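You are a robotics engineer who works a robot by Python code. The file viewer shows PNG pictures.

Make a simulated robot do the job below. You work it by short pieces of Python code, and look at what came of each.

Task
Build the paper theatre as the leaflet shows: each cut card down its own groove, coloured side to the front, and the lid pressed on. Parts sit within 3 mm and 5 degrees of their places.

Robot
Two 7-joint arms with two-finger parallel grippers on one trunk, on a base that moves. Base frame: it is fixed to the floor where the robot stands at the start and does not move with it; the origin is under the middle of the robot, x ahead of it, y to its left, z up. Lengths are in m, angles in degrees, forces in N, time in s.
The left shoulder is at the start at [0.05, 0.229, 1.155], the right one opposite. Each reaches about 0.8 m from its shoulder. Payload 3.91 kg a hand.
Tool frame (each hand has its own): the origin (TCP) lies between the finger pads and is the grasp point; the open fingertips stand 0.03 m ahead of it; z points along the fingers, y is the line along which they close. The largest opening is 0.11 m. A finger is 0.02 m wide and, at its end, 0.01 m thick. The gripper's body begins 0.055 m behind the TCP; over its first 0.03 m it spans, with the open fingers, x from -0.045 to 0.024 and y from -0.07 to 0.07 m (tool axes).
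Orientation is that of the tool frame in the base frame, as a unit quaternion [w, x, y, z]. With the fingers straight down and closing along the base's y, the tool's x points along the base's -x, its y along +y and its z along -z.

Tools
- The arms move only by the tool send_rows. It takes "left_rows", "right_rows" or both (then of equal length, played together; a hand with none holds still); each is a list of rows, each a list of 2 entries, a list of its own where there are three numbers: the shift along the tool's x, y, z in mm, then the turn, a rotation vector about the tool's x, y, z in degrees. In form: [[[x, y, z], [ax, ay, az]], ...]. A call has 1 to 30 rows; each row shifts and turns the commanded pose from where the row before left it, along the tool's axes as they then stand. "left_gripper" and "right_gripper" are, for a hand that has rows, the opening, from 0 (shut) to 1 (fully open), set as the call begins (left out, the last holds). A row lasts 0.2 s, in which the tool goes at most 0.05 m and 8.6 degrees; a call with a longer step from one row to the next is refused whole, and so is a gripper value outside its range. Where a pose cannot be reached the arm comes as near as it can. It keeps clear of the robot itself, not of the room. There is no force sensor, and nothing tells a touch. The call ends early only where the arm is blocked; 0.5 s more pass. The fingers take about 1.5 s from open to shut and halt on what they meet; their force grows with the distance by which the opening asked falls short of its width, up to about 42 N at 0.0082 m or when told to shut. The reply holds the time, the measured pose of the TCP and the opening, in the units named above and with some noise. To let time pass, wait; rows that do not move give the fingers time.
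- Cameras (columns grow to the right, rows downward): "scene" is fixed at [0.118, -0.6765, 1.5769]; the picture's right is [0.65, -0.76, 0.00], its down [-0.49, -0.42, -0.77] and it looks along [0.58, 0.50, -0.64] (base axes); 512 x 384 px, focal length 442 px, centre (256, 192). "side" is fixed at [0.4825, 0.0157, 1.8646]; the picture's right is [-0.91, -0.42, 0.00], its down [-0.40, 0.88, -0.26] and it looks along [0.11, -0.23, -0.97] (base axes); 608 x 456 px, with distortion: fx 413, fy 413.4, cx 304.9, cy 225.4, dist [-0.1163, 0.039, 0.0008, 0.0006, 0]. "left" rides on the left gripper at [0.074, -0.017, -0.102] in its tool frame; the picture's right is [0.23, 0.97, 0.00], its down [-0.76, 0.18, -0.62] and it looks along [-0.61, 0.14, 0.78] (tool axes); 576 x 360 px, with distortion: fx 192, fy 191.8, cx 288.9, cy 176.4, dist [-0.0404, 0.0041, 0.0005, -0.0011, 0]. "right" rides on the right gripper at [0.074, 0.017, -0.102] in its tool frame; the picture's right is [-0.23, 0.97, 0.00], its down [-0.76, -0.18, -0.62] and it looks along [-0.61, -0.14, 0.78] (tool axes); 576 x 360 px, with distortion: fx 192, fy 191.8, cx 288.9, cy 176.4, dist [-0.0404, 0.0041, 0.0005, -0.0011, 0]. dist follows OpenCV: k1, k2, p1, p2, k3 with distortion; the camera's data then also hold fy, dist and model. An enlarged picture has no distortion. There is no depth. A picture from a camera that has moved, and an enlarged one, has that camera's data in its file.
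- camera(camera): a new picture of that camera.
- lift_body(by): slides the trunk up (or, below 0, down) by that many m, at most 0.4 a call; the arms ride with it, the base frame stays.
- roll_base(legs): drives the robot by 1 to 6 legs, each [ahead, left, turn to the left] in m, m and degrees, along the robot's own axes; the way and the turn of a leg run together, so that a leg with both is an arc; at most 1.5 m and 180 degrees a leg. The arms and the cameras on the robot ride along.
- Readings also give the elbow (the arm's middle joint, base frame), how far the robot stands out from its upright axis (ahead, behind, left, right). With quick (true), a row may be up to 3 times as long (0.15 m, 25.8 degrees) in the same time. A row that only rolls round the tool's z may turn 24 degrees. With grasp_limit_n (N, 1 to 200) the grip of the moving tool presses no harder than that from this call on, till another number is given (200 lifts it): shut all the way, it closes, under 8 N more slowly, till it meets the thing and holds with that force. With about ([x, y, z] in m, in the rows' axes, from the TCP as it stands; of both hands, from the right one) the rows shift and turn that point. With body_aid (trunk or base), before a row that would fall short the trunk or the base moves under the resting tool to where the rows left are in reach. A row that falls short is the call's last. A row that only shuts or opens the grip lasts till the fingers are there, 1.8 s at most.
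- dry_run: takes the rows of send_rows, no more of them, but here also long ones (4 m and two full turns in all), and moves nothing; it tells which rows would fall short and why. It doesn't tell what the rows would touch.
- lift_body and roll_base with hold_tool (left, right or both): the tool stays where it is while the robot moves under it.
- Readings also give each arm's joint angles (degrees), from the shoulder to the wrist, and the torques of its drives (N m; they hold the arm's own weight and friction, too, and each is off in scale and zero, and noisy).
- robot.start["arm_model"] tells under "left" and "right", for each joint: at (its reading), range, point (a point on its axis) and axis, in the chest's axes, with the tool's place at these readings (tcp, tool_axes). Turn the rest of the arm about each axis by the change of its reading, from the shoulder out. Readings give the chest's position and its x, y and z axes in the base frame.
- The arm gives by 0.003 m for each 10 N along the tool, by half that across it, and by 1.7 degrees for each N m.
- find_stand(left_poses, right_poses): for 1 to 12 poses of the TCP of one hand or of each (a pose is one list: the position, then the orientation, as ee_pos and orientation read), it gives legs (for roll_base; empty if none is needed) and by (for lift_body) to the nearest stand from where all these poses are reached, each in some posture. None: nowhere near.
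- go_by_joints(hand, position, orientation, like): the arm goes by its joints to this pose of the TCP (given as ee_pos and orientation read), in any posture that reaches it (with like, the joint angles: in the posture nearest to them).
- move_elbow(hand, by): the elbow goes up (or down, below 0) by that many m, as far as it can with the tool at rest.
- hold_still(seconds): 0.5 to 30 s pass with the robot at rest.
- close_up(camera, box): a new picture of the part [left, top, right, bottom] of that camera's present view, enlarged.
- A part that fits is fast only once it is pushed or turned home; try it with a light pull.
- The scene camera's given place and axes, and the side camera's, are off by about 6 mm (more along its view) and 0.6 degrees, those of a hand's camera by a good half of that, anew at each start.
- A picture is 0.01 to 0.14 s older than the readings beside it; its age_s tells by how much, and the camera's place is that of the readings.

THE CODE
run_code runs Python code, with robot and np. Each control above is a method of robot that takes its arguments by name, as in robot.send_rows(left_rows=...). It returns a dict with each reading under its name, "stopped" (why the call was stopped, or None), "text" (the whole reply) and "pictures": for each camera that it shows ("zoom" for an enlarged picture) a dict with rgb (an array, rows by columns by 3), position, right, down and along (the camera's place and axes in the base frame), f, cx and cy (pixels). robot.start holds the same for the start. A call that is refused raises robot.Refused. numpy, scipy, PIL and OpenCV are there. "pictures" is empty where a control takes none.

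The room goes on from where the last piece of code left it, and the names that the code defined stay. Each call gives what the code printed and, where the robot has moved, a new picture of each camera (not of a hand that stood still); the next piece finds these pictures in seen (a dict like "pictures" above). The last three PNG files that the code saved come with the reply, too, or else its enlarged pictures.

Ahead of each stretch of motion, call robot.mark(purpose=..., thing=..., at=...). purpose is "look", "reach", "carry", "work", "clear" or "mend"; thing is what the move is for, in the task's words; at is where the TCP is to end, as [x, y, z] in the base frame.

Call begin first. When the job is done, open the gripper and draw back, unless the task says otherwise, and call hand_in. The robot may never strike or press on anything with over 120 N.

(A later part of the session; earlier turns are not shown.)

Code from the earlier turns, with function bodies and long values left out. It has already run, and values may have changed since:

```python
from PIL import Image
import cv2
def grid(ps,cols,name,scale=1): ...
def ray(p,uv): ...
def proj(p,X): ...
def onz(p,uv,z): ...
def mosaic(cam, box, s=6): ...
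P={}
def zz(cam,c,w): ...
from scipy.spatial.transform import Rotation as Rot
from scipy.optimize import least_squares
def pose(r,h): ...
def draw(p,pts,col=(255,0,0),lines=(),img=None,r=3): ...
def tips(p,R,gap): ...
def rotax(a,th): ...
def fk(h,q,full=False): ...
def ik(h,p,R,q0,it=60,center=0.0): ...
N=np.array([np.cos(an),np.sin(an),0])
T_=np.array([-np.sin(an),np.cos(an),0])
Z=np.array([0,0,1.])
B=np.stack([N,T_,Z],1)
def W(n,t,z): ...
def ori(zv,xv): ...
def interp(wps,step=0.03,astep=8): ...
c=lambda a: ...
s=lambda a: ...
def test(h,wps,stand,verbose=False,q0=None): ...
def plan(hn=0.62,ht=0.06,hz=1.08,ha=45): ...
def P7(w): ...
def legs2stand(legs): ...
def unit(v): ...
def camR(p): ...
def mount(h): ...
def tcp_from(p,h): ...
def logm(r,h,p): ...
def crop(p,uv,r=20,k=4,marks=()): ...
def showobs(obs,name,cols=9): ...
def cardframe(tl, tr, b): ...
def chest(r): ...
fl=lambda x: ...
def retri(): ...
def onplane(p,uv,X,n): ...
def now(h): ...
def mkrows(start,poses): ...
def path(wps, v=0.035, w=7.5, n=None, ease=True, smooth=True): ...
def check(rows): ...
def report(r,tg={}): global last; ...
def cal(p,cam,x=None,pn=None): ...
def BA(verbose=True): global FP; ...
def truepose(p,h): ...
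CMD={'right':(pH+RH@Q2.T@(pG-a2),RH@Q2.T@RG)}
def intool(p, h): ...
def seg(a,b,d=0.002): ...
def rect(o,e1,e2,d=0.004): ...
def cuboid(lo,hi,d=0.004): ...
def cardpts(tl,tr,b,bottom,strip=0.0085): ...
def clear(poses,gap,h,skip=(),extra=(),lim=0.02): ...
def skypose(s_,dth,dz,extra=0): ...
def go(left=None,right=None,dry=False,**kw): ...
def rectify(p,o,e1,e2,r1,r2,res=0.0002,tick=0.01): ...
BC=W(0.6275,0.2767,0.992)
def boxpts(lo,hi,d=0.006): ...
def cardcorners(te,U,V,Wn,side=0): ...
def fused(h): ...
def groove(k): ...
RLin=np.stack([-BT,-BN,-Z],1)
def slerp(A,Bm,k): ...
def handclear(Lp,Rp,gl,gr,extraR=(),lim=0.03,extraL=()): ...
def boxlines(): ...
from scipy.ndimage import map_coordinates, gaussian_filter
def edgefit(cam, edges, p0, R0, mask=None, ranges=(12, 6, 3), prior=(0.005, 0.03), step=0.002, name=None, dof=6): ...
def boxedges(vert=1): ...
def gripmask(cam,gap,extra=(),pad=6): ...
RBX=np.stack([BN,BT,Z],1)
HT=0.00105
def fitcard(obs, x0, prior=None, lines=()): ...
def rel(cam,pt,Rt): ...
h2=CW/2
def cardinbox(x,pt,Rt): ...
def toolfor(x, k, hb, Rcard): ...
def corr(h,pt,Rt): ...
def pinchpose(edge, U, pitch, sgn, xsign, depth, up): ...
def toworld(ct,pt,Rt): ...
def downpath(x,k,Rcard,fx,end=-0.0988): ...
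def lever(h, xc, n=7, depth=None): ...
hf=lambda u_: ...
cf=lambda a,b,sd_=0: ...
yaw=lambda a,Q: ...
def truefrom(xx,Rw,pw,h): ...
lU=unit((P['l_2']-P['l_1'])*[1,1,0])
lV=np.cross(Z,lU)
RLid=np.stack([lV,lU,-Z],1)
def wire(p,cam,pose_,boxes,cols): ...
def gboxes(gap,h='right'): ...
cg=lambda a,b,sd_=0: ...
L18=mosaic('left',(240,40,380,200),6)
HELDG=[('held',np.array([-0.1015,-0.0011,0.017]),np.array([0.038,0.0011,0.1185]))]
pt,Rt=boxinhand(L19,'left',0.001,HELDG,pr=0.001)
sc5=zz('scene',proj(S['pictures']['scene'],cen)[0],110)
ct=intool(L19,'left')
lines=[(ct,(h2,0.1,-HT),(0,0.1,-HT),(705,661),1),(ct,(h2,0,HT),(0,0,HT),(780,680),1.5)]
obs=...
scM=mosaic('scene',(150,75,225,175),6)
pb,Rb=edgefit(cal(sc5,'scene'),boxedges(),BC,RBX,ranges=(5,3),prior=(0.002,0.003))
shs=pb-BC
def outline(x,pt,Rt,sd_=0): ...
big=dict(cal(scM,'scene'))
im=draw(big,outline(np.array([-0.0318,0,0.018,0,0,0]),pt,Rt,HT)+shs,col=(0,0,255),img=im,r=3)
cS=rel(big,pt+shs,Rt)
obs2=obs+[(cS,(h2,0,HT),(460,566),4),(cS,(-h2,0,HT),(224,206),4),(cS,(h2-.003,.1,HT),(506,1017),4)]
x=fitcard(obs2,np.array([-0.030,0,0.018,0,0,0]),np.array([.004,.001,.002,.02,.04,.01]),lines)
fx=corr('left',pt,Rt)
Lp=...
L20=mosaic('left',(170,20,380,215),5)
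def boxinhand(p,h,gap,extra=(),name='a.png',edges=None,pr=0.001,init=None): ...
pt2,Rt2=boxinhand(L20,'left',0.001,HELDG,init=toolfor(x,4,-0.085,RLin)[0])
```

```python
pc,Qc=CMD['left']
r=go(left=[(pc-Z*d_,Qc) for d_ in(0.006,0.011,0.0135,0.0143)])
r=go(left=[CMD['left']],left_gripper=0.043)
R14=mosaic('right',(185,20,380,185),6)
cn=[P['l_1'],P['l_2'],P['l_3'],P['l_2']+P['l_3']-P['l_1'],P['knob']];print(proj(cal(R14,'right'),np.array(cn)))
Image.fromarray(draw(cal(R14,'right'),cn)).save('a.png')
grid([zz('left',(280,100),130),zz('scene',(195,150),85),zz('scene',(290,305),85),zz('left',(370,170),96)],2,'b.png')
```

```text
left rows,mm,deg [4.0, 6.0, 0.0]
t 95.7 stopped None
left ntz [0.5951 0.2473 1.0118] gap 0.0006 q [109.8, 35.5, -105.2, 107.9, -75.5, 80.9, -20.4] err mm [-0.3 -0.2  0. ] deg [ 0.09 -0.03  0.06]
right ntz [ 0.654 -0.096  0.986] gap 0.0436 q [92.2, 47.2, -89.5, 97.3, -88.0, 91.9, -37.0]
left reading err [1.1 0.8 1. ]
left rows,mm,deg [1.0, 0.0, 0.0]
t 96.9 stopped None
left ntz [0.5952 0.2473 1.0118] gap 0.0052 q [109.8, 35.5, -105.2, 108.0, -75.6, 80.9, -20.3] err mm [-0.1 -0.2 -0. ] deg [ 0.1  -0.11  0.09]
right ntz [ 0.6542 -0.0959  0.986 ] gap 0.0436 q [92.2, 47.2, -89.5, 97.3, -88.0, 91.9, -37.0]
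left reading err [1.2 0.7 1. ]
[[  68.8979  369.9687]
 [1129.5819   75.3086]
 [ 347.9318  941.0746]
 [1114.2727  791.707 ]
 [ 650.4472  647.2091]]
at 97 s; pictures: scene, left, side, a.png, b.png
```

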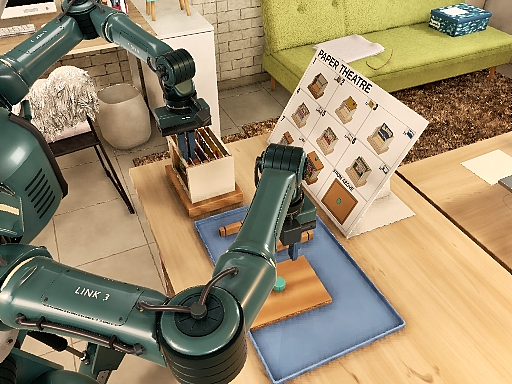

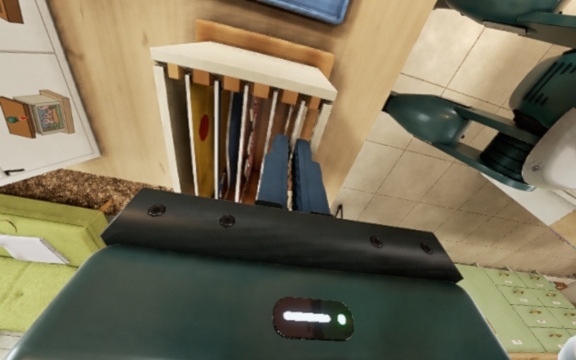

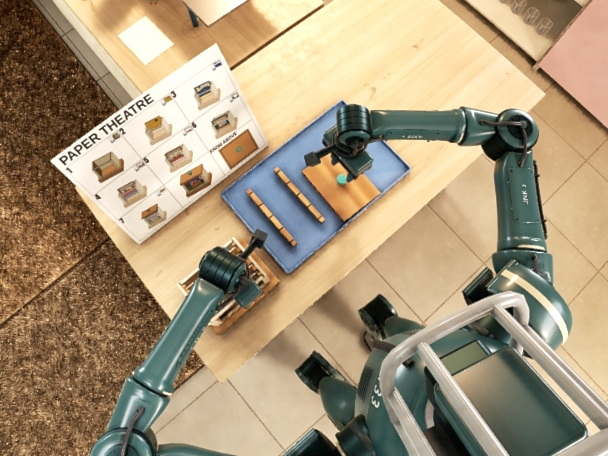

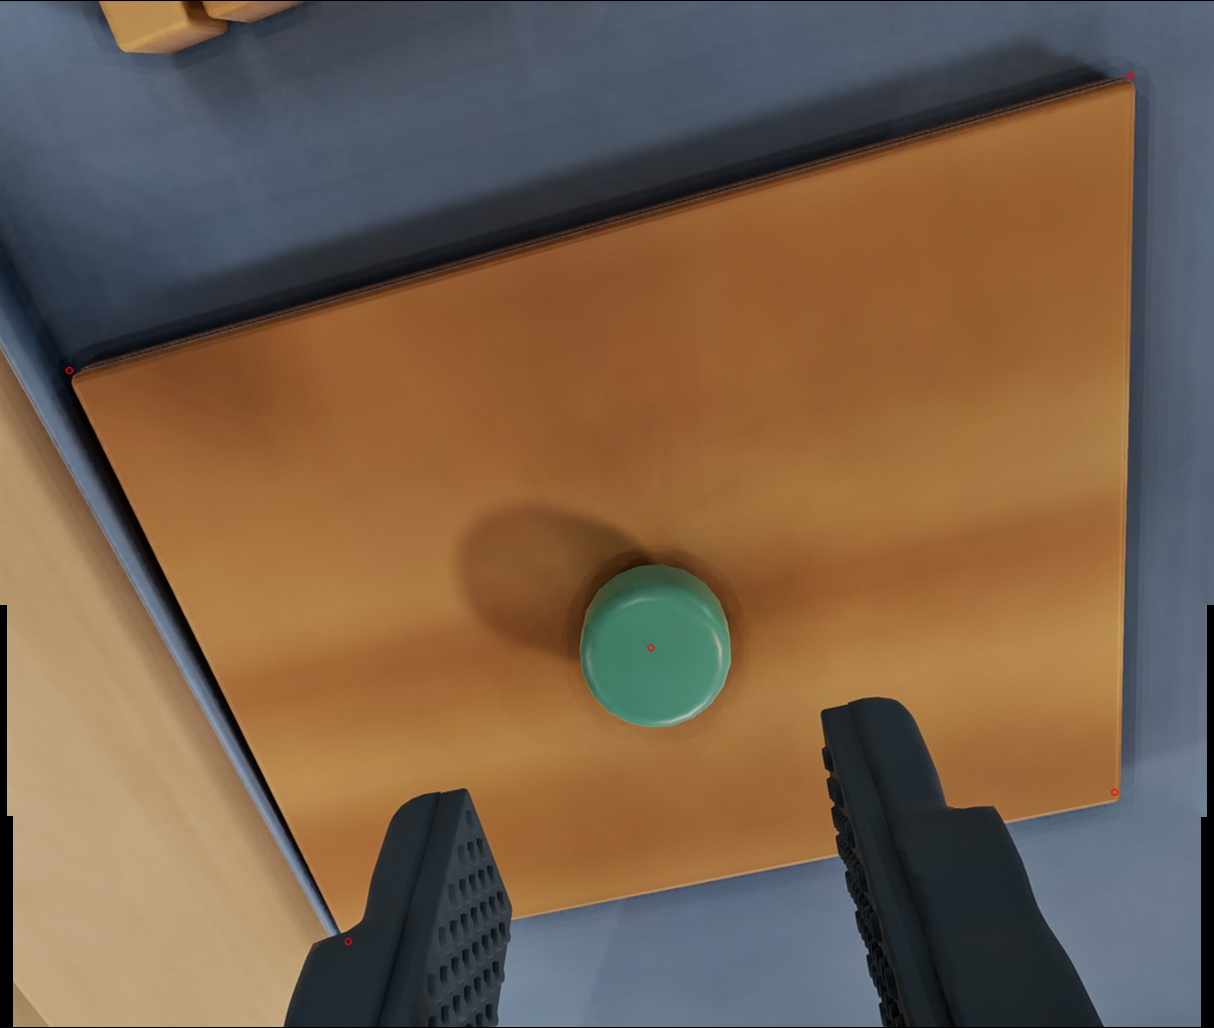

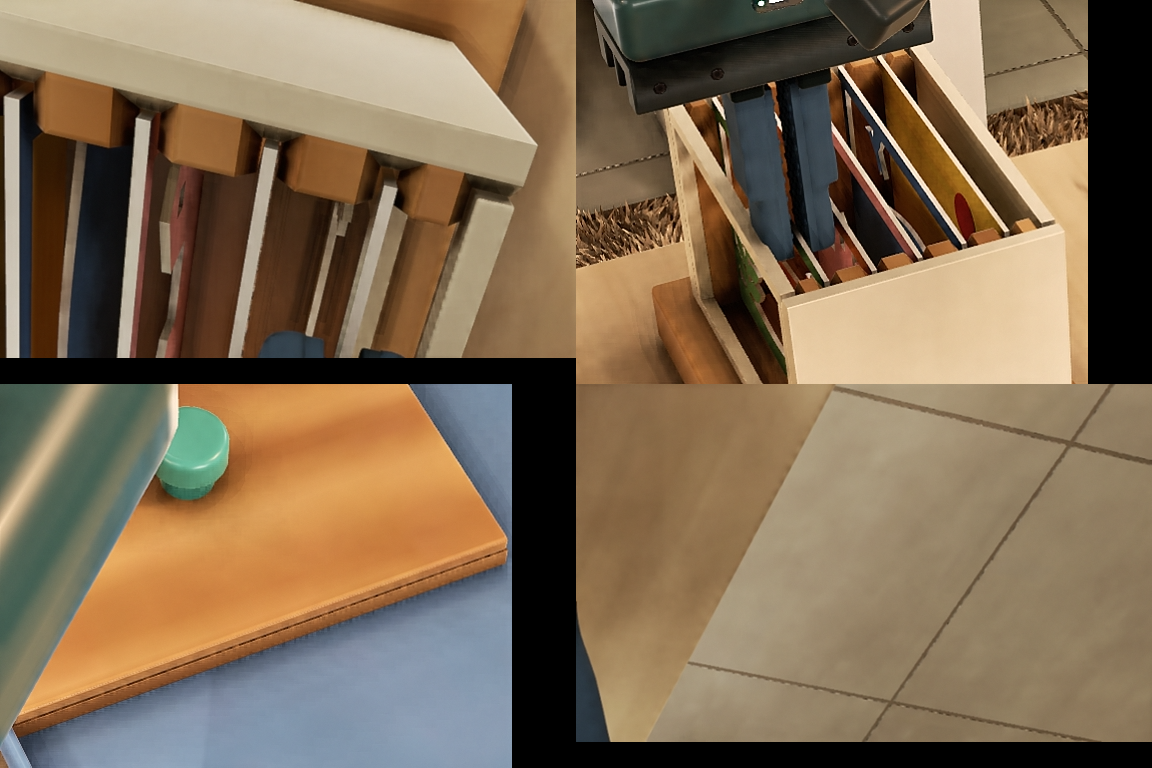

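```python
mm=lambda *a:np.array(a)/1000
def lidedges(a=84.5,b=60.0,z=-1.0): return [(mm(-a+4,sg*b,z),mm(a-4,sg*b,z)) for sg in(-1,1)]+[(mm(sg*a,-b+4,z),mm(sg*a,b-4,z)) for sg in(-1,1)]
RLD=np.stack([lU,lV,Z],1);LC=(P['l_2']+P['l_3'])/2
ct=intool(R14,'right');a,R=now('right')
E=lidedges();E[1]=(mm(-80,60,-2),mm(80,60,-2))
pl,Rl=edgefit(ct,[E[0],E[2],E[3]]+[E[1]],R.T@(LC-a),R.T@RLD,gripmask(ct,0.044),name='a.png',prior=(0.004,0.002),ranges=(14,7,3))
print('lid in tool',pl*1000,np.degrees(Rot.from_matrix(Rl@(R.T@RLD).T).as_rotvec()))
Rt=RLD@Rl.T;pt=LC-Rt@pl;print('true-cmd',B.T@(pt-CMD['right'][0])*1000,np.degrees(B.T@Rot.from_matrix(Rt@CMD['right'][1].T).as_rotvec()))
cw=toworld(ct,pt,Rt)
print('knob rim',[((onz(cw,uv,0.896)-LC)@RLD*1000).round(1) for uv in[(580,650),(731,650),(657,727)]])
ck=cal(L18,'left')
for uv in [(688,734),(660,737),(646,770),(705,742),(690,817),(736,770)]:
    o,d=ray(ck,uv);t_=((LC-o)[:2]@d[:2])/(d[:2]@d[:2]);X=o+d*t_;print(uv,'radius',round(np.linalg.norm((X-LC)[:2])*1000,1),'z',round((X[2]-LC[2])*1000,1))
pc,Qc=CMD['left']
RLw=ori((0,-c(35),-s(35)),(1,0,0));pLw=W(0.63,0.455,0.95)
Lp=[(pc+Z*0.008,Qc),(pc+Z*0.022,Qc)]+path([(pc+Z*0.022,Qc),(pc+Z*0.05+T_*0.015,slerp(Qc,RLw,0.1)),(W(0.615,0.40,1.06),slerp(Qc,RLw,0.6)),(W(0.628,0.45,1.0),slerp(Qc,RLw,0.9)),(pLw,RLw)],v=0.03,w=8.2)
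clear(Lp[1:],0.005,'left',lim=0.03);go(left=Lp,dry=True)
```

```text
edgefit n 229 med 0.39 per edge [-0.3, -0.9, 0.7, 0.1]
lid in tool [ -1.5725  -0.1584 105.5766] [-0.0061 -1.3418 -0.094 ]
true-cmd [ 0.384  -1.0345 -1.8052] [1.41   0.0812 0.1858]
knob rim [array([-12.1,   2.4,  18.4]), array([13. , -3.4, 18.4]), array([ -2.4, -14.3,  18.4])]
(688, 734) radius 12.2 z 2.1
(660, 737) radius 5.9 z -5.5
(646, 770) radius 6.2 z -2.1
(705, 742) radius 13.2 z 8.7
(690, 817) radius 10.5 z 21.1
(736, 770) radius 11.2 z 23.4
finger+1-box: 10.6mm@0; finger-1-box: 10.7mm@0
left rows,mm,deg [17.0, 24.3, 7.8]
every row is in reach
at 97 s; pictures: scene, side, a.png
```

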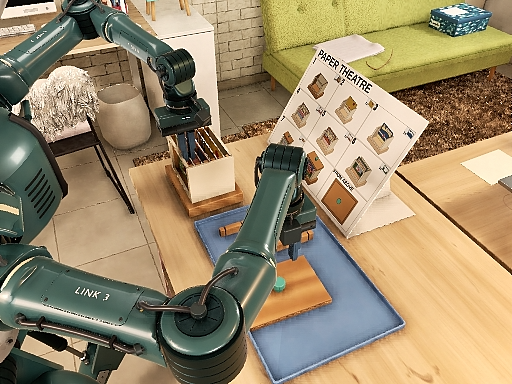

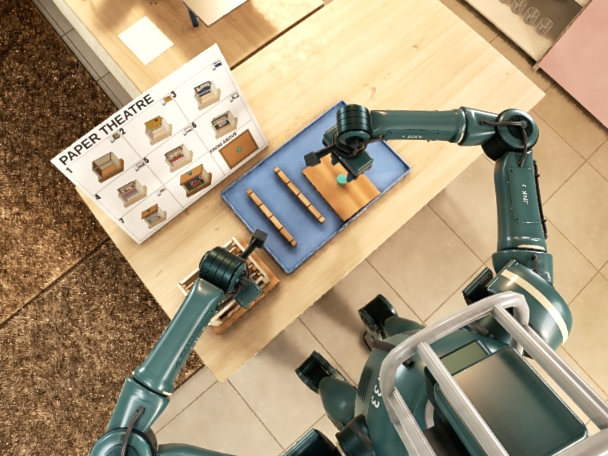

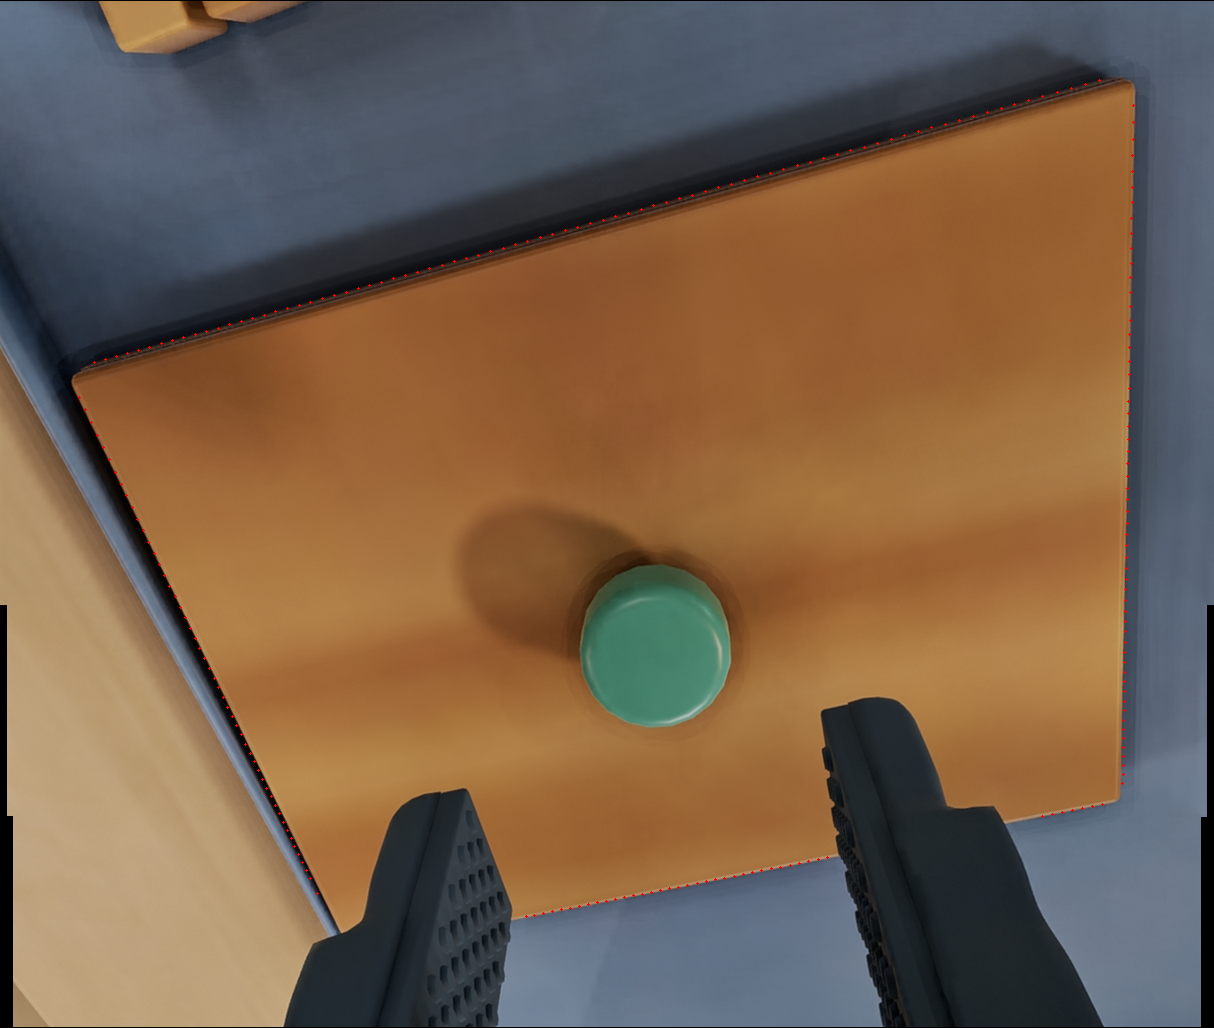

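```python
def edgefit(cam,edges,p0,R0,mask=None,ranges=(12,6,3),prior=(0.005,0.03),step=0.002,name=None,free=(0,1,2,3,4,5),axes=np.eye(3),quiet=False):
    img=gaussian_filter(cam['rgb'].astype(np.float32),(1.0,1.0,0));H,Wd=img.shape[:2]
    X=np.concatenate([seg(a,b,step) for a,b in edges]);D=np.concatenate([np.tile(unit(np.subtract(b,a)),(len(seg(a,b,step)),1)) for a,b in edges])
    eid=np.concatenate([[i]*len(seg(a,b,step)) for i,(a,b) in enumerate(edges)]);free=list(free)
    x=np.zeros(len(free))
    def full(x): y=np.zeros(6);y[free]=x;return np.r_[axes@y[:3],axes@y[3:]]
    def T(x,Y): y=full(x);return p0+y[:3]+Y@(Rot.from_rotvec(y[3:]).as_matrix()@R0).T
    for rg in ranges:
        uv=proj(cam,T(x,X));d=proj(cam,T(x,X+D*0.0005))-uv;d/=np.linalg.norm(d,axis=1)[:,None];nn=np.stack([-d[:,1],d[:,0]],1)
        ok=(uv[:,0]>rg+12)&(uv[:,0]<Wd-rg-12)&(uv[:,1]>rg+12)&(uv[:,1]<H-rg-12)
        if mask is not None: ok&=~mask[np.clip(uv[:,1].astype(int),0,H-1),np.clip(uv[:,0].astype(int),0,Wd-1)]
        ts=np.arange(-rg-1,rg+1.01,0.25);Sx=uv[:,None,:]+nn[:,None,:]*ts[None,:,None]
        prof=np.stack([map_coordinates(img[...,k],[Sx[...,1],Sx[...,0]],order=1,mode='nearest') for k in range(3)],-1)
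        g=np.linalg.norm(prof[:,8:]-prof[:,:-8],axis=2);tt=ts[4:-4];j=(g*(1-0.35*(tt/rg)**2)).argmax(1)
        ok&=(g[np.arange(len(j)),j]>10)&(j>0)&(j<len(tt)-1)
        tgt=uv+nn*tt[j][:,None]
        f=lambda x:np.r_[((proj(cam,T(x,X[ok]))-tgt[ok])*nn[ok]).sum(1),full(x)[:3]/prior[0],full(x)[3:]/prior[1]]
        sol=least_squares(f,x,loss='cauchy',f_scale=max(1.0,rg/4),x_scale=0.001);x=sol.x
    e=sol.fun[:ok.sum()]
    if not quiet: print('edgefit n',ok.sum(),'med',np.median(np.abs(e)).round(2),'per edge',[round(float(np.median(e[eid[ok]==i])),1) if (eid[ok]==i).any() else None for i in range(len(edges))])
    if name:
        im=cam['rgb'].copy()
        for u_ in proj(cam,T(x,X[ok])): cv2.circle(im,(int(round(u_[0])),int(round(u_[1]))),1,(255,0,0),-1)
        Image.fromarray(im).save(name)
    y=full(x);return p0+y[:3],Rot.from_rotvec(y[3:]).as_matrix()@R0
E=lidedges();E[1]=(mm(-80,60,-12),mm(80,60,-12))
pl,Rl=edgefit(ct,E,R.T@(LC-a)+mm(-1.5,0.7,0),R.T@RLD,gripmask(ct,0.044),name='a.png',ranges=(6,4,3),free=(0,1,2,5))
print('lid in tool',pl*1000,np.degrees(Rot.from_matrix(Rl@(R.T@RLD).T).as_rotvec()))
Rt=RLD@Rl.T;pt=LC-Rt@pl;print('true-cmd',B.T@(pt-CMD['right'][0])*1000,np.degrees(B.T@Rot.from_matrix(Rt@CMD['right'][1].T).as_rotvec()))
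cw=toworld(ct,pt,Rt)
print('knob rim',[((onz(cw,uv,LC[2]+0.019)-LC)@RLD*1000).round(1) for uv in[(580,650),(731,650),(657,727)]])
```

```text
edgefit n 230 med 0.71 per edge [-0.9, 0.7, -0.4, 0.3]
lid in tool [ -2.5807  -0.0966 105.9381] [0.     0.     0.0983]
true-cmd [ 0.4607  2.4464 -1.4475] [0.0696 0.1375 0.3798]
knob rim [array([-12.1,   4. ,  19. ]), array([12.9, -1.8, 19. ]), array([ -2.5, -12.9,  19. ])]
at 97 s; pictures: a.png
```

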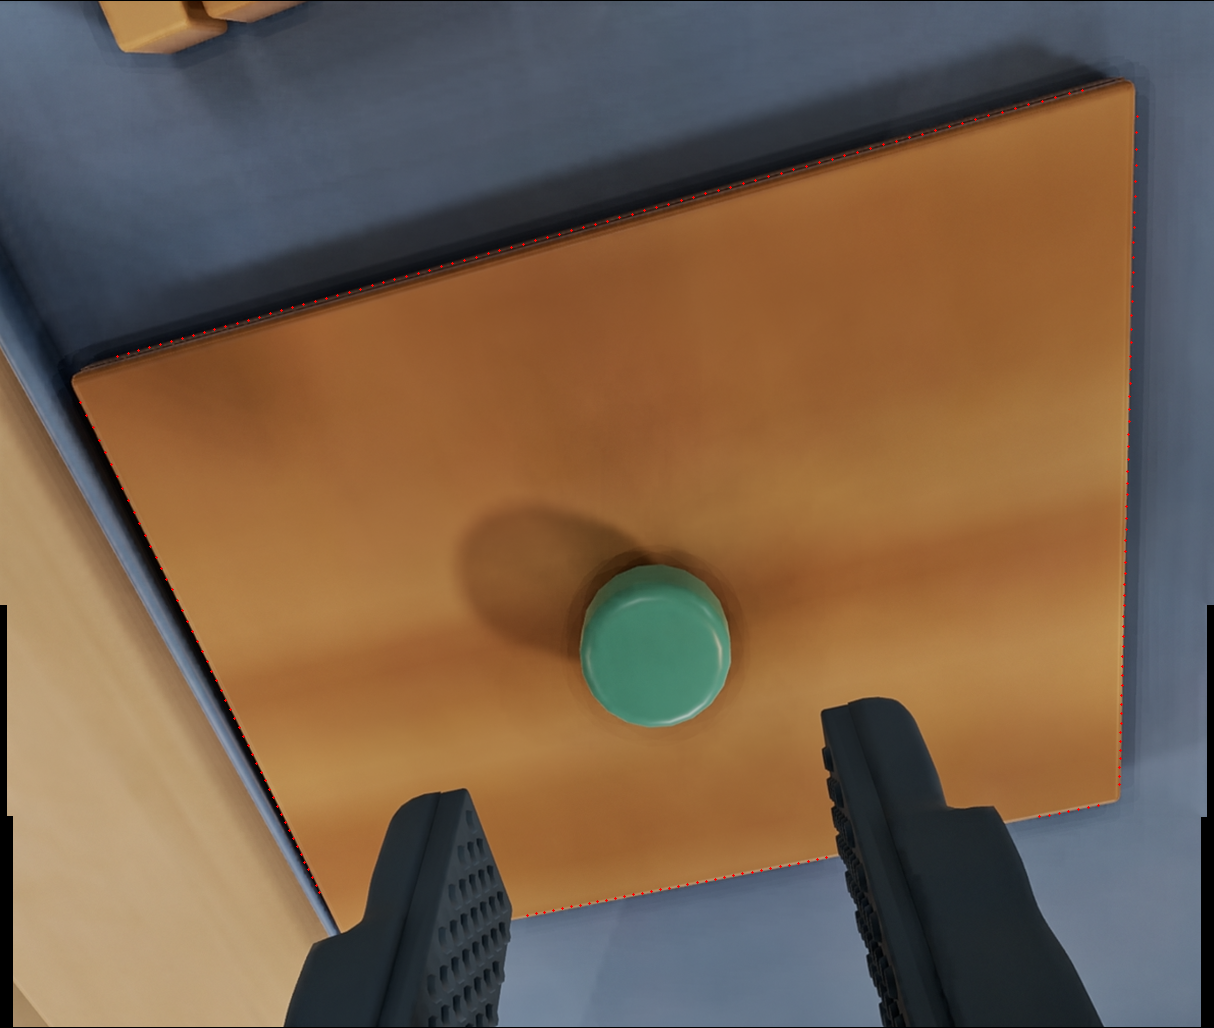

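```python
fxR=corr('right',pt,Rt)
pLid=LC+Z*0.0335
Rp=[fxR(q_) for q_ in path([(pt,Rt),(pLid+Z*0.035,RLid),(pLid,RLid)],n=len(Lp)-3)]
robot.mark(purpose='reach',thing='lid',at=fl(pLid))
r=go(left=Lp,right=Rp)
Ra=zz('right',(290,140),220)
sdB=zz('side',(228,285),120);scB=mosaic('scene',(155,115,250,225),6)
bfit={}
for cm,nm in[(sdB,'side'),(scB,'scene')]:
    pb,Rb=edgefit(cal(cm,nm),boxedges(),BC+N*0.0013+T_*0.001,RBX,ranges=(5,3),free=(0,1,5));bfit[nm]=(pb,Rb);print(nm,'box shift',(B.T@(pb-BC)*1000).round(1),np.degrees(Rot.from_matrix(Rb@RBX.T).as_rotvec()))
pb,Rb=bfit['side']
Image.fromarray(rectify(cal(sdB,'side'),pb,Rb[:,0],Rb[:,1],(-0.065,0.065),(-0.09,0.09),0.00025)).save('b.png')
Image.fromarray(scB['rgb']).save('c.png');Image.fromarray(Ra['rgb']).save('a.png')
```

```text
left rows,mm,deg [17.0, 24.3, 7.8]
right rows,mm,deg [17.0, 5.8, 0.1]
t 100.7 stopped None
left ntz [0.6297 0.4544 0.9514] gap 0.0055 q [90.5, 69.7, -108.3, 80.8, -28.9, 71.7, -9.3] err mm [-0.3 -0.6  1.4] deg [ 0.03 -0.08 -0.05]
right ntz [ 0.6516 -0.0999  0.9116] gap 0.0436 q [84.8, 47.7, -92.4, 97.0, -94.0, 84.2, -37.0] err mm [-1.4 -0.1 -1. ] deg [0.21 0.38 0.14]
left reading err [-0.9  0.7 -0.1]
right reading err [-0.5  0.1 -1.1]
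edgefit n 468 med 0.21 per edge [-0.0, -0.3, 2.0, 0.0, -0.1, 0.4, -0.2, -0.2]
side box shift [1.4 1.3 0. ] [ 0.      0.     -0.3446]
edgefit n 488 med 0.25 per edge [0.0, 0.8, -0.3, -0.1, -0.3, -0.3, 0.4, 0.2]
scene box shift [0.6 0.3 0. ] [ 0.      0.     -0.2458]
at 101 s; pictures: scene, right, left, side, b.png, c.png, a.png
```

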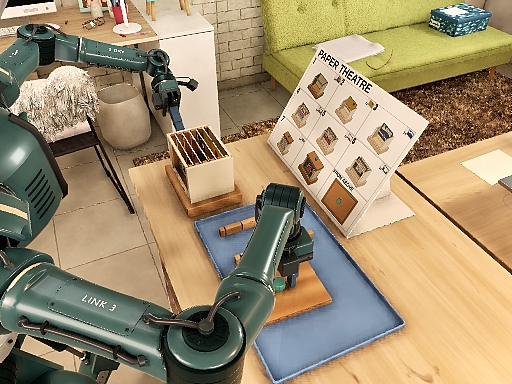

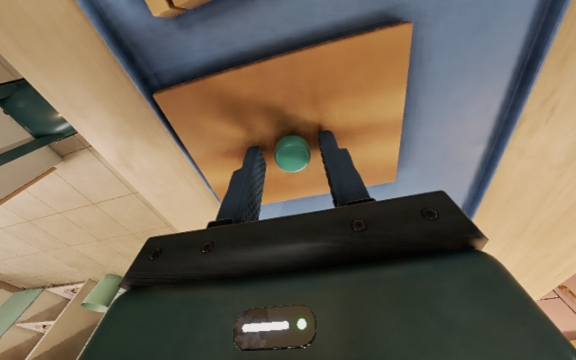

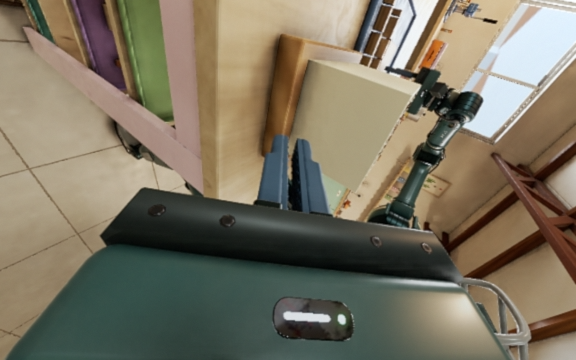

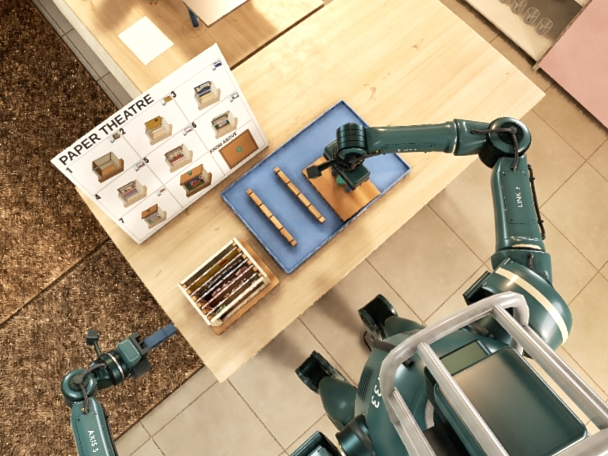

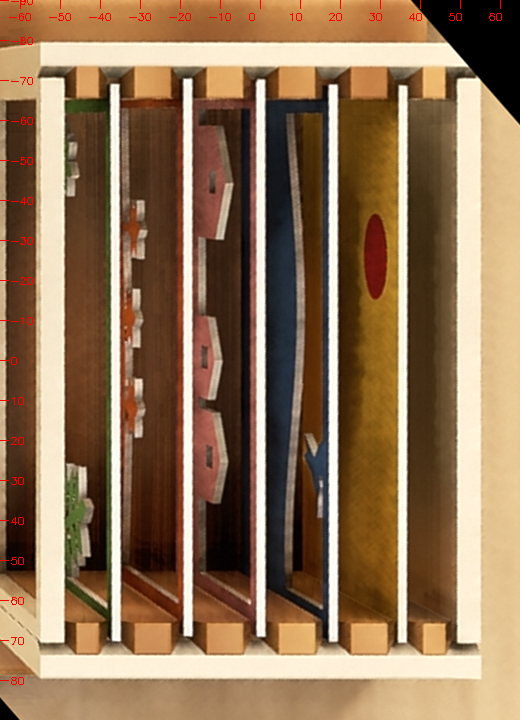

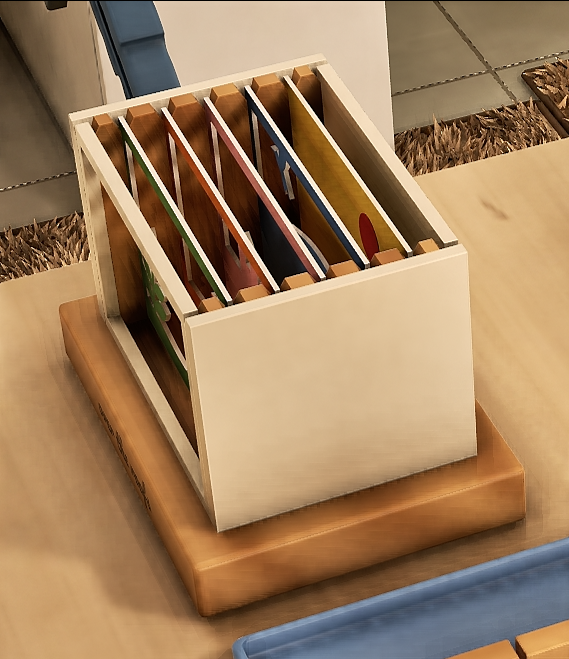

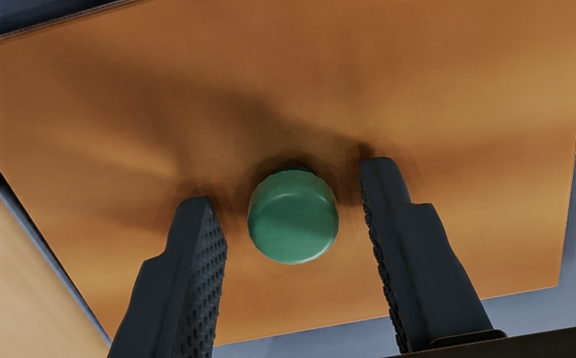

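```python
r=go(right=[CMD['right']],right_gripper=0.0)
Lz=mosaic('left',(320,40,440,215),5)
cL=cal(Lz,'left');print(B.T@cL['position'])
Image.fromarray(Lz['rgb']).save('a.png')
BC0=BC.copy()
BC=BC0+N*0.001+T_*0.0008;RBX=rotax(Z,np.radians(-0.3))@RBX;BN,BT=RBX[:,0],RBX[:,1]
LIDB=[('lid',np.array([-0.060,-0.0845,0.033]),np.array([0.060,0.0845,0.047]))]
RRlid=np.stack([-BN,BT,-Z],1);pLo=BC+Z*(0.033+0.0135+0.012)
pr,Qr=CMD['right']
Rp=[(pr+Z*0.005+N*0.0005,Qr),(pr+Z*0.018+N*0.001,Qr)]+path([(pr+Z*0.018+N*0.001,Qr),(pr+Z*0.06+T_*0.01,slerp(Qr,RRlid,0.1)),(W(0.645,0.04,1.055),slerp(Qr,RRlid,0.55)),(pLo+Z*0.014-T_*0.04,slerp(Qr,RRlid,0.97)),(pLo,RRlid)],v=0.033,w=8)
clear(Rp[1:],0.025,'right',extra=LIDB,skip=('lid','knob'),lim=0.025);handclear([CMD['left']],Rp[-3:],0.005,0.025,LIDB,lim=0.08)
go(right=Rp+[(pLo-Z*0.028,RRlid)],dry=True)
```

```text
right rows,mm,deg [1.0, 0.0, 0.0]
t 101.5 stopped None
left ntz [0.6297 0.4542 0.9516] gap 0.0055 q [90.6, 69.8, -108.3, 80.9, -29.0, 71.7, -9.2]
right ntz [ 0.6527 -0.099   0.9125] gap 0.0243 q [84.8, 47.8, -92.5, 97.4, -94.4, 84.1, -36.7] err mm [-0.4  0.8 -0.1] deg [ 0.12 -0.07  0.31]
right reading err [-0.6  0.4 -1.1]
[0.7038 0.5484 0.9964]
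lid-rim: 7.4mm@0; lid-box: 10.5mm@16; lid-floor: 19.3mm@0; lid-table: 22.3mm@0
hands: 
right rows,mm,deg [19.0, 32.9, 7.6]
every row is in reach
at 102 s; pictures: scene, right, side, a.png
```

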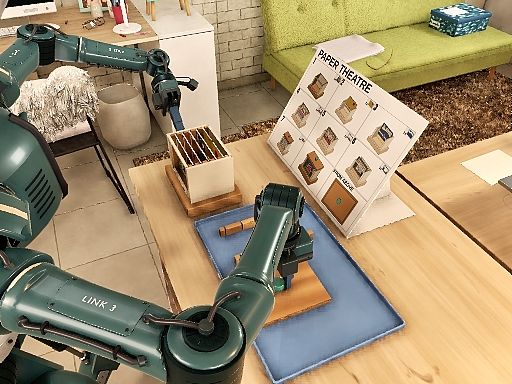

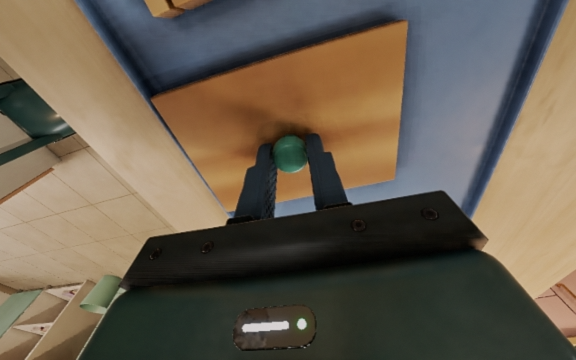

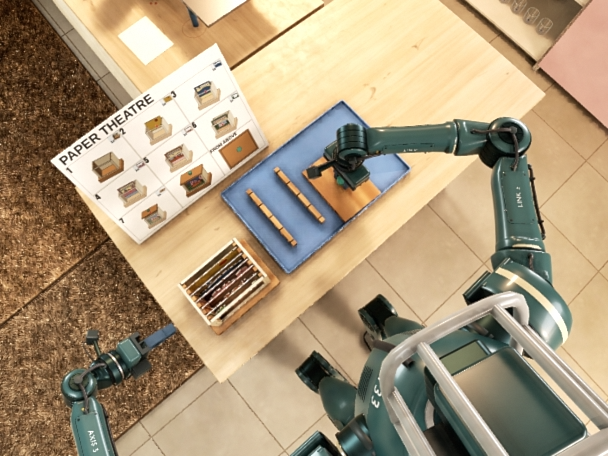

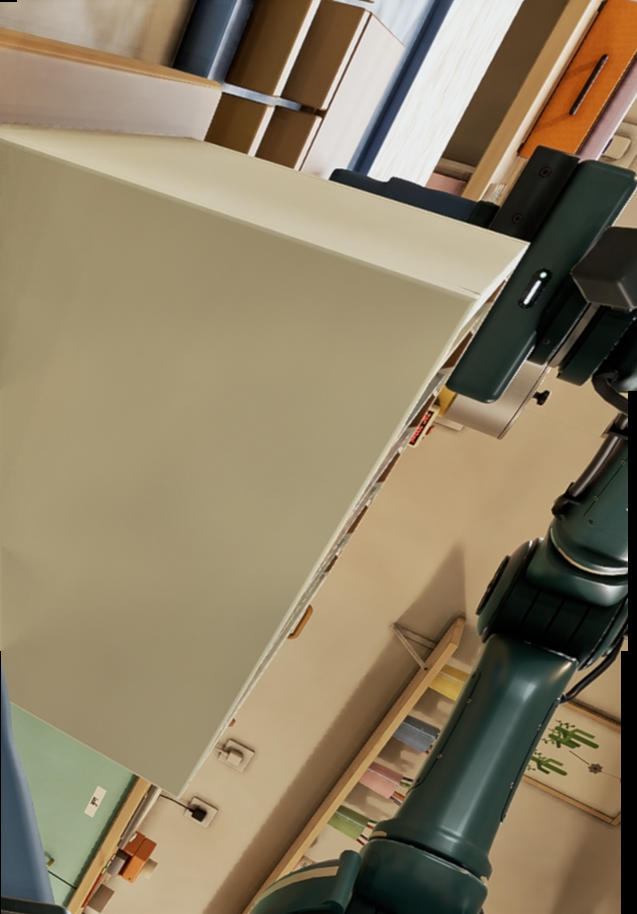

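```python
robot.mark(purpose='carry',thing='lid',at=fl(pLo))
r=go(right=Rp)
R15=mosaic('right',(130,0,440,225),5);Image.fromarray(R15['rgb']).save('a.png')
Lz=mosaic('left',(330,40,480,260),5);Image.fromarray(Lz['rgb']).save('b.png')
scB=mosaic('scene',(155,105,250,215),6);sdB=mosaic('side',(165,225,290,345),6)
grid([scB,sdB],2,'c.png')
```

```text
right rows,mm,deg [18.0, 32.9, 7.6]
t 105.6 stopped None
left ntz [0.6297 0.4541 0.9517] gap 0.0055 q [90.4, 69.7, -108.3, 80.8, -28.9, 71.6, -9.4]
right ntz [0.6236 0.2779 1.0508] gap 0.0243 q [98.3, -15.1, -84.4, 55.4, -85.2, 97.2, -108.9] err mm [-4.9  0.4  0.3] deg [0.18 0.2  0.18]
right reading err [-2.3 -0.6 -0.9]
at 106 s; pictures: scene, right, side, a.png, b.png, c.png
```

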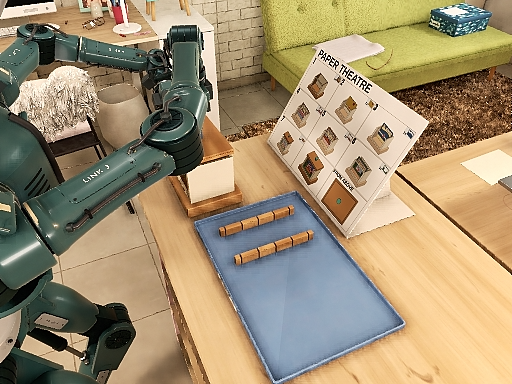

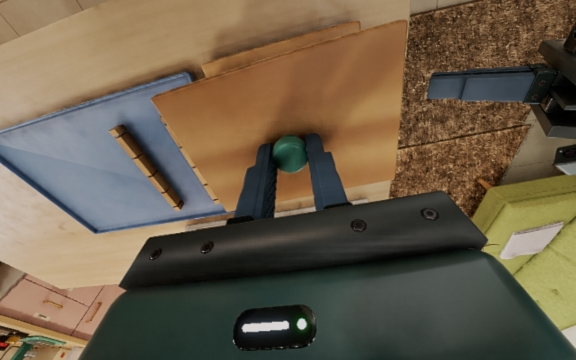

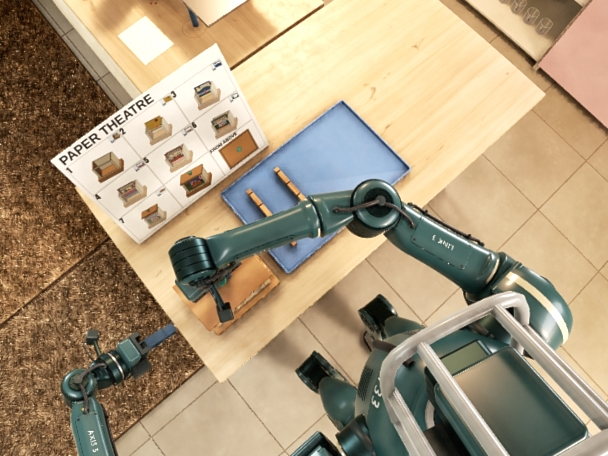

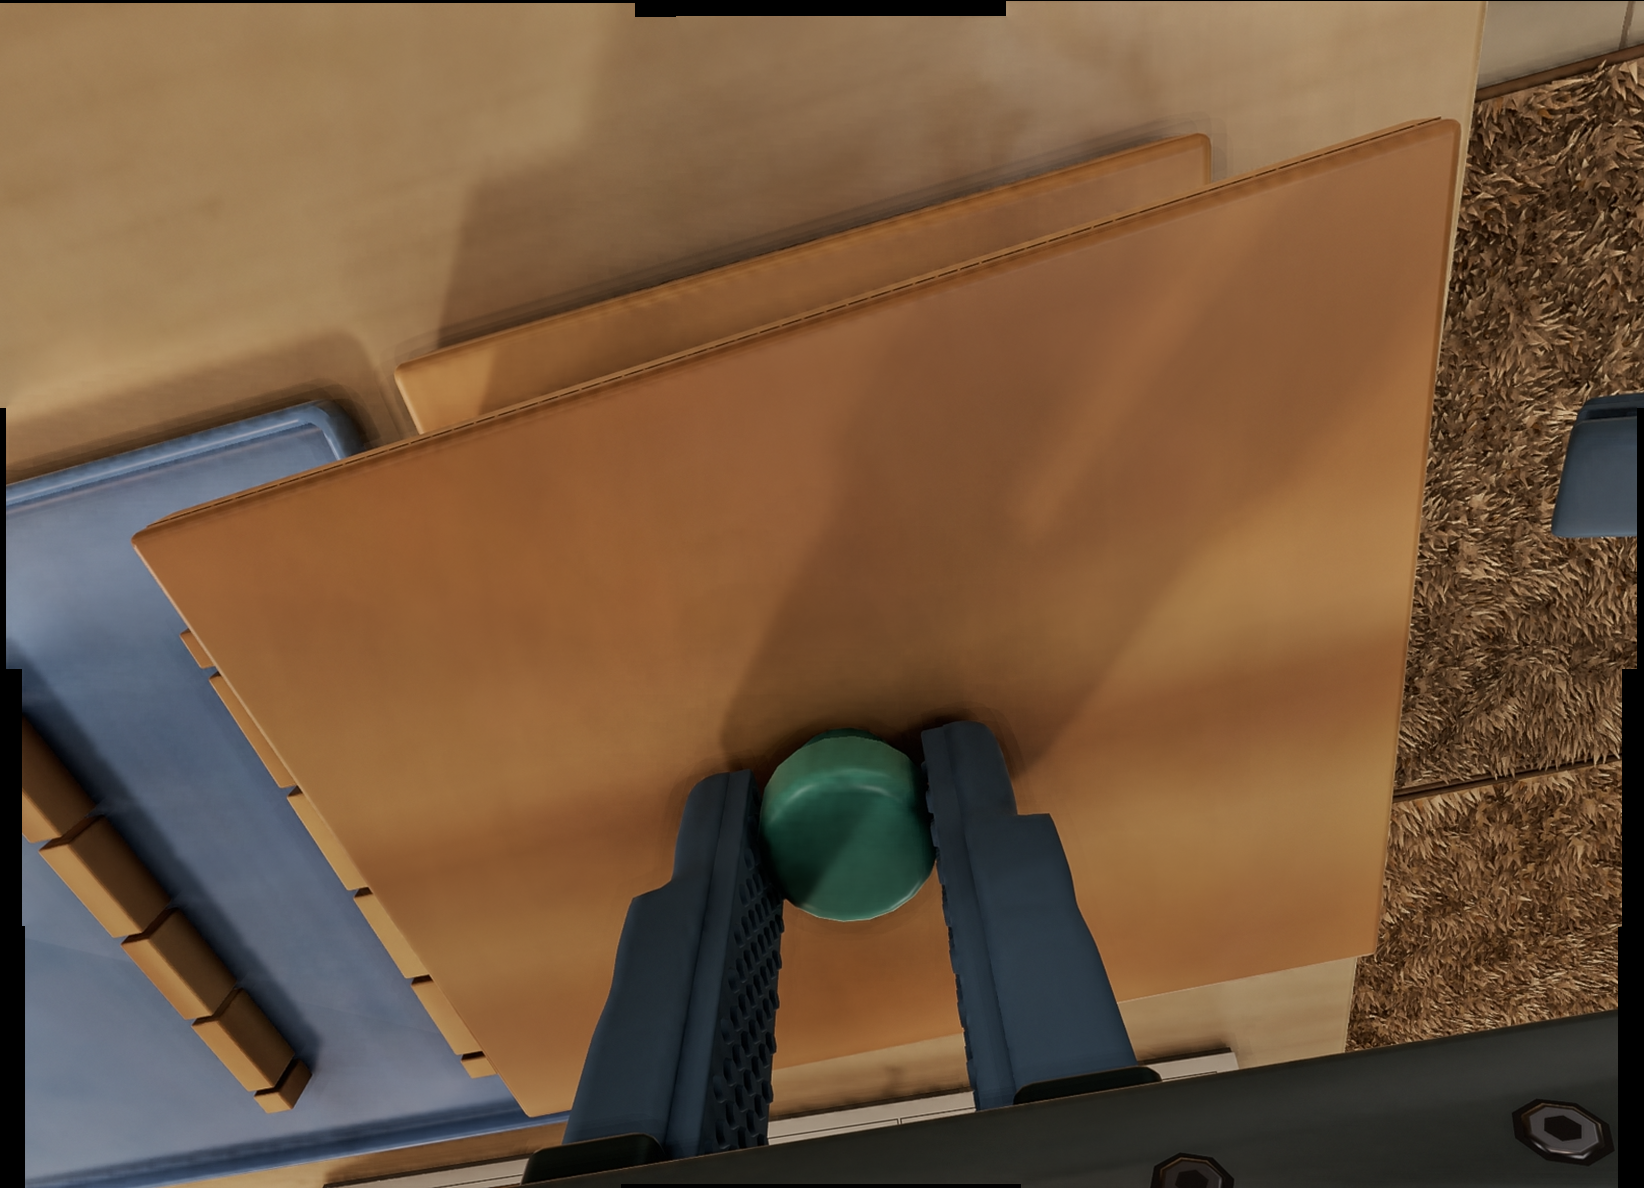

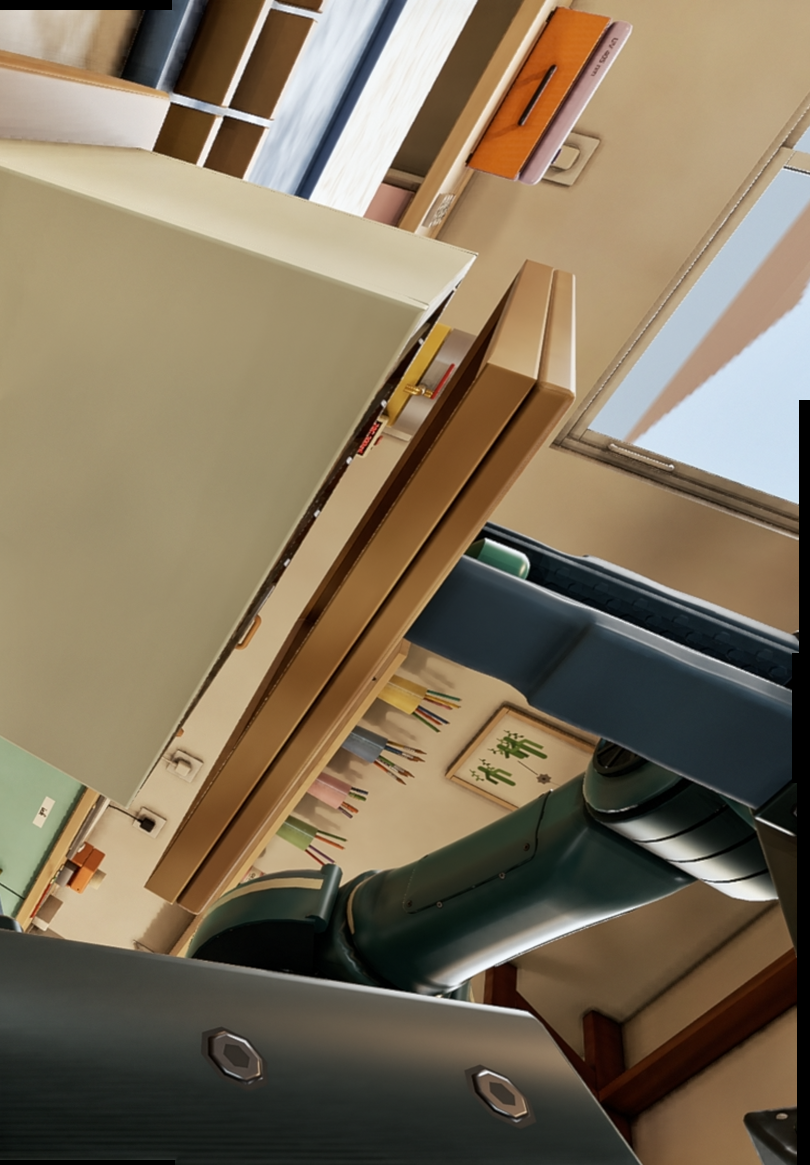

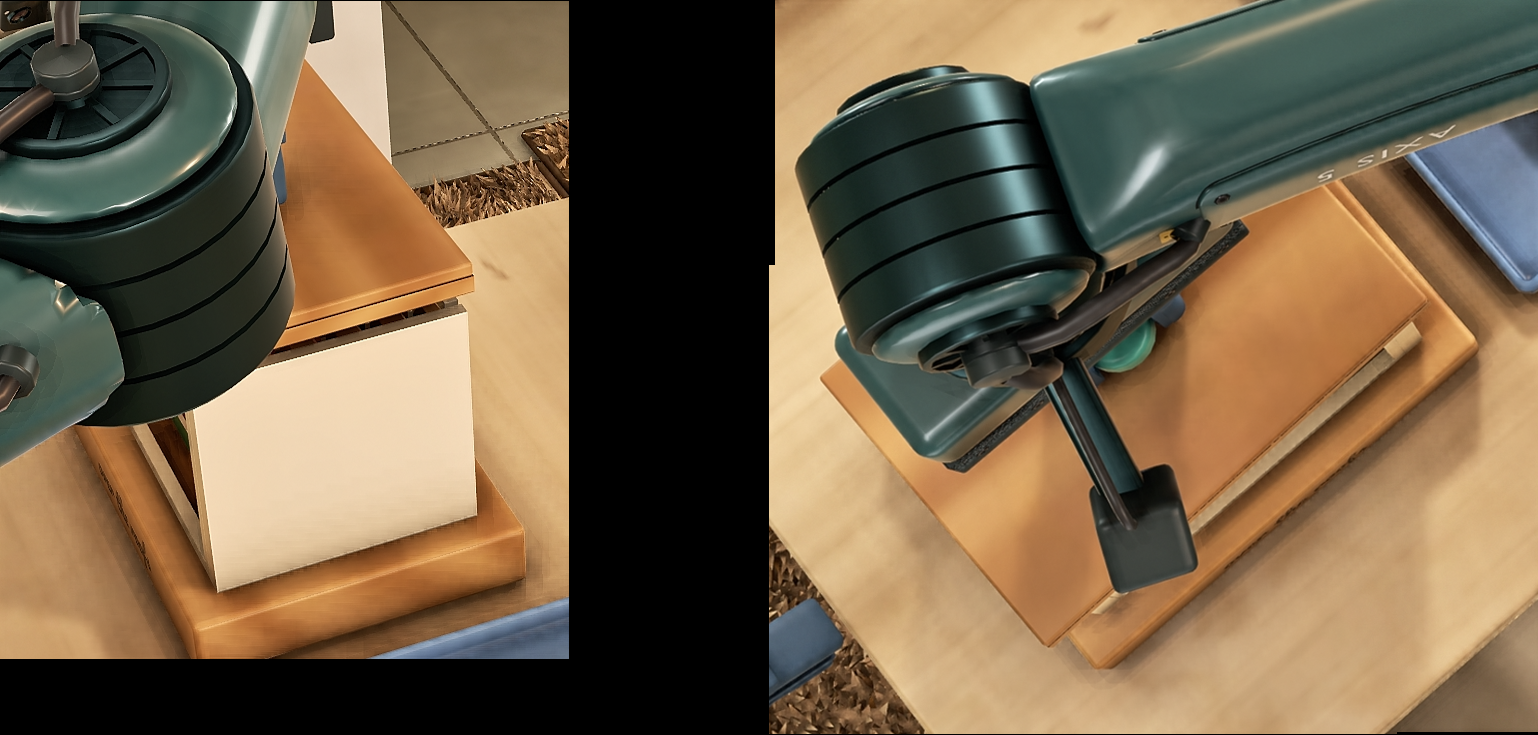

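```python
# name, picture, cam, model point (mm), pixel
PK=[('box',Lz,'left',(55,79.5,0),(427,309)),('box',Lz,'left',(55,-79.5,0),(478,254)),('box',Lz,'left',(-55,79.5,0),(127,810)),('box',Lz,'left',(55,-79.5,-100),(150,150)),
('lid',Lz,'left',(1,1,-1),(486,363)),('lid',Lz,'left',(1,-1,-1),(526,260)),('lid',Lz,'left',(-1,1,-1),(145,887)),('lid',Lz,'left',(1,1,-2),(537,379)),('lid',Lz,'left',(1,-1,-2),(553,268)),('lid',Lz,'left',(-1,1,-2),(176,904)),
('box',scB,'scene',(55,-79.5,0),(466,311)),('box',scB,'scene',(55,-79.5,-100),(476,515)),('box',scB,'scene',(-55,-79.5,-100),(218,591)),('lid',scB,'scene',(1,-1,-1),(474,291)),('lid',scB,'scene',(1,-1,-2),(473,275)),
('lid',sdB,'side',(-1,-1,0),(658,301)),('lid',sdB,'side',(-1,1,0),(279,646)),('lid',sdB,'side',(1,1,0),(51,378)),('box',sdB,'side',(-55,-79.5,-100),(652,338))]
showobs([[p,cm,k+str(m_),uv,1] for k,p,cm,m_,uv in PK],'a.png',7)
```

```text
at 106 s; pictures: a.png
```

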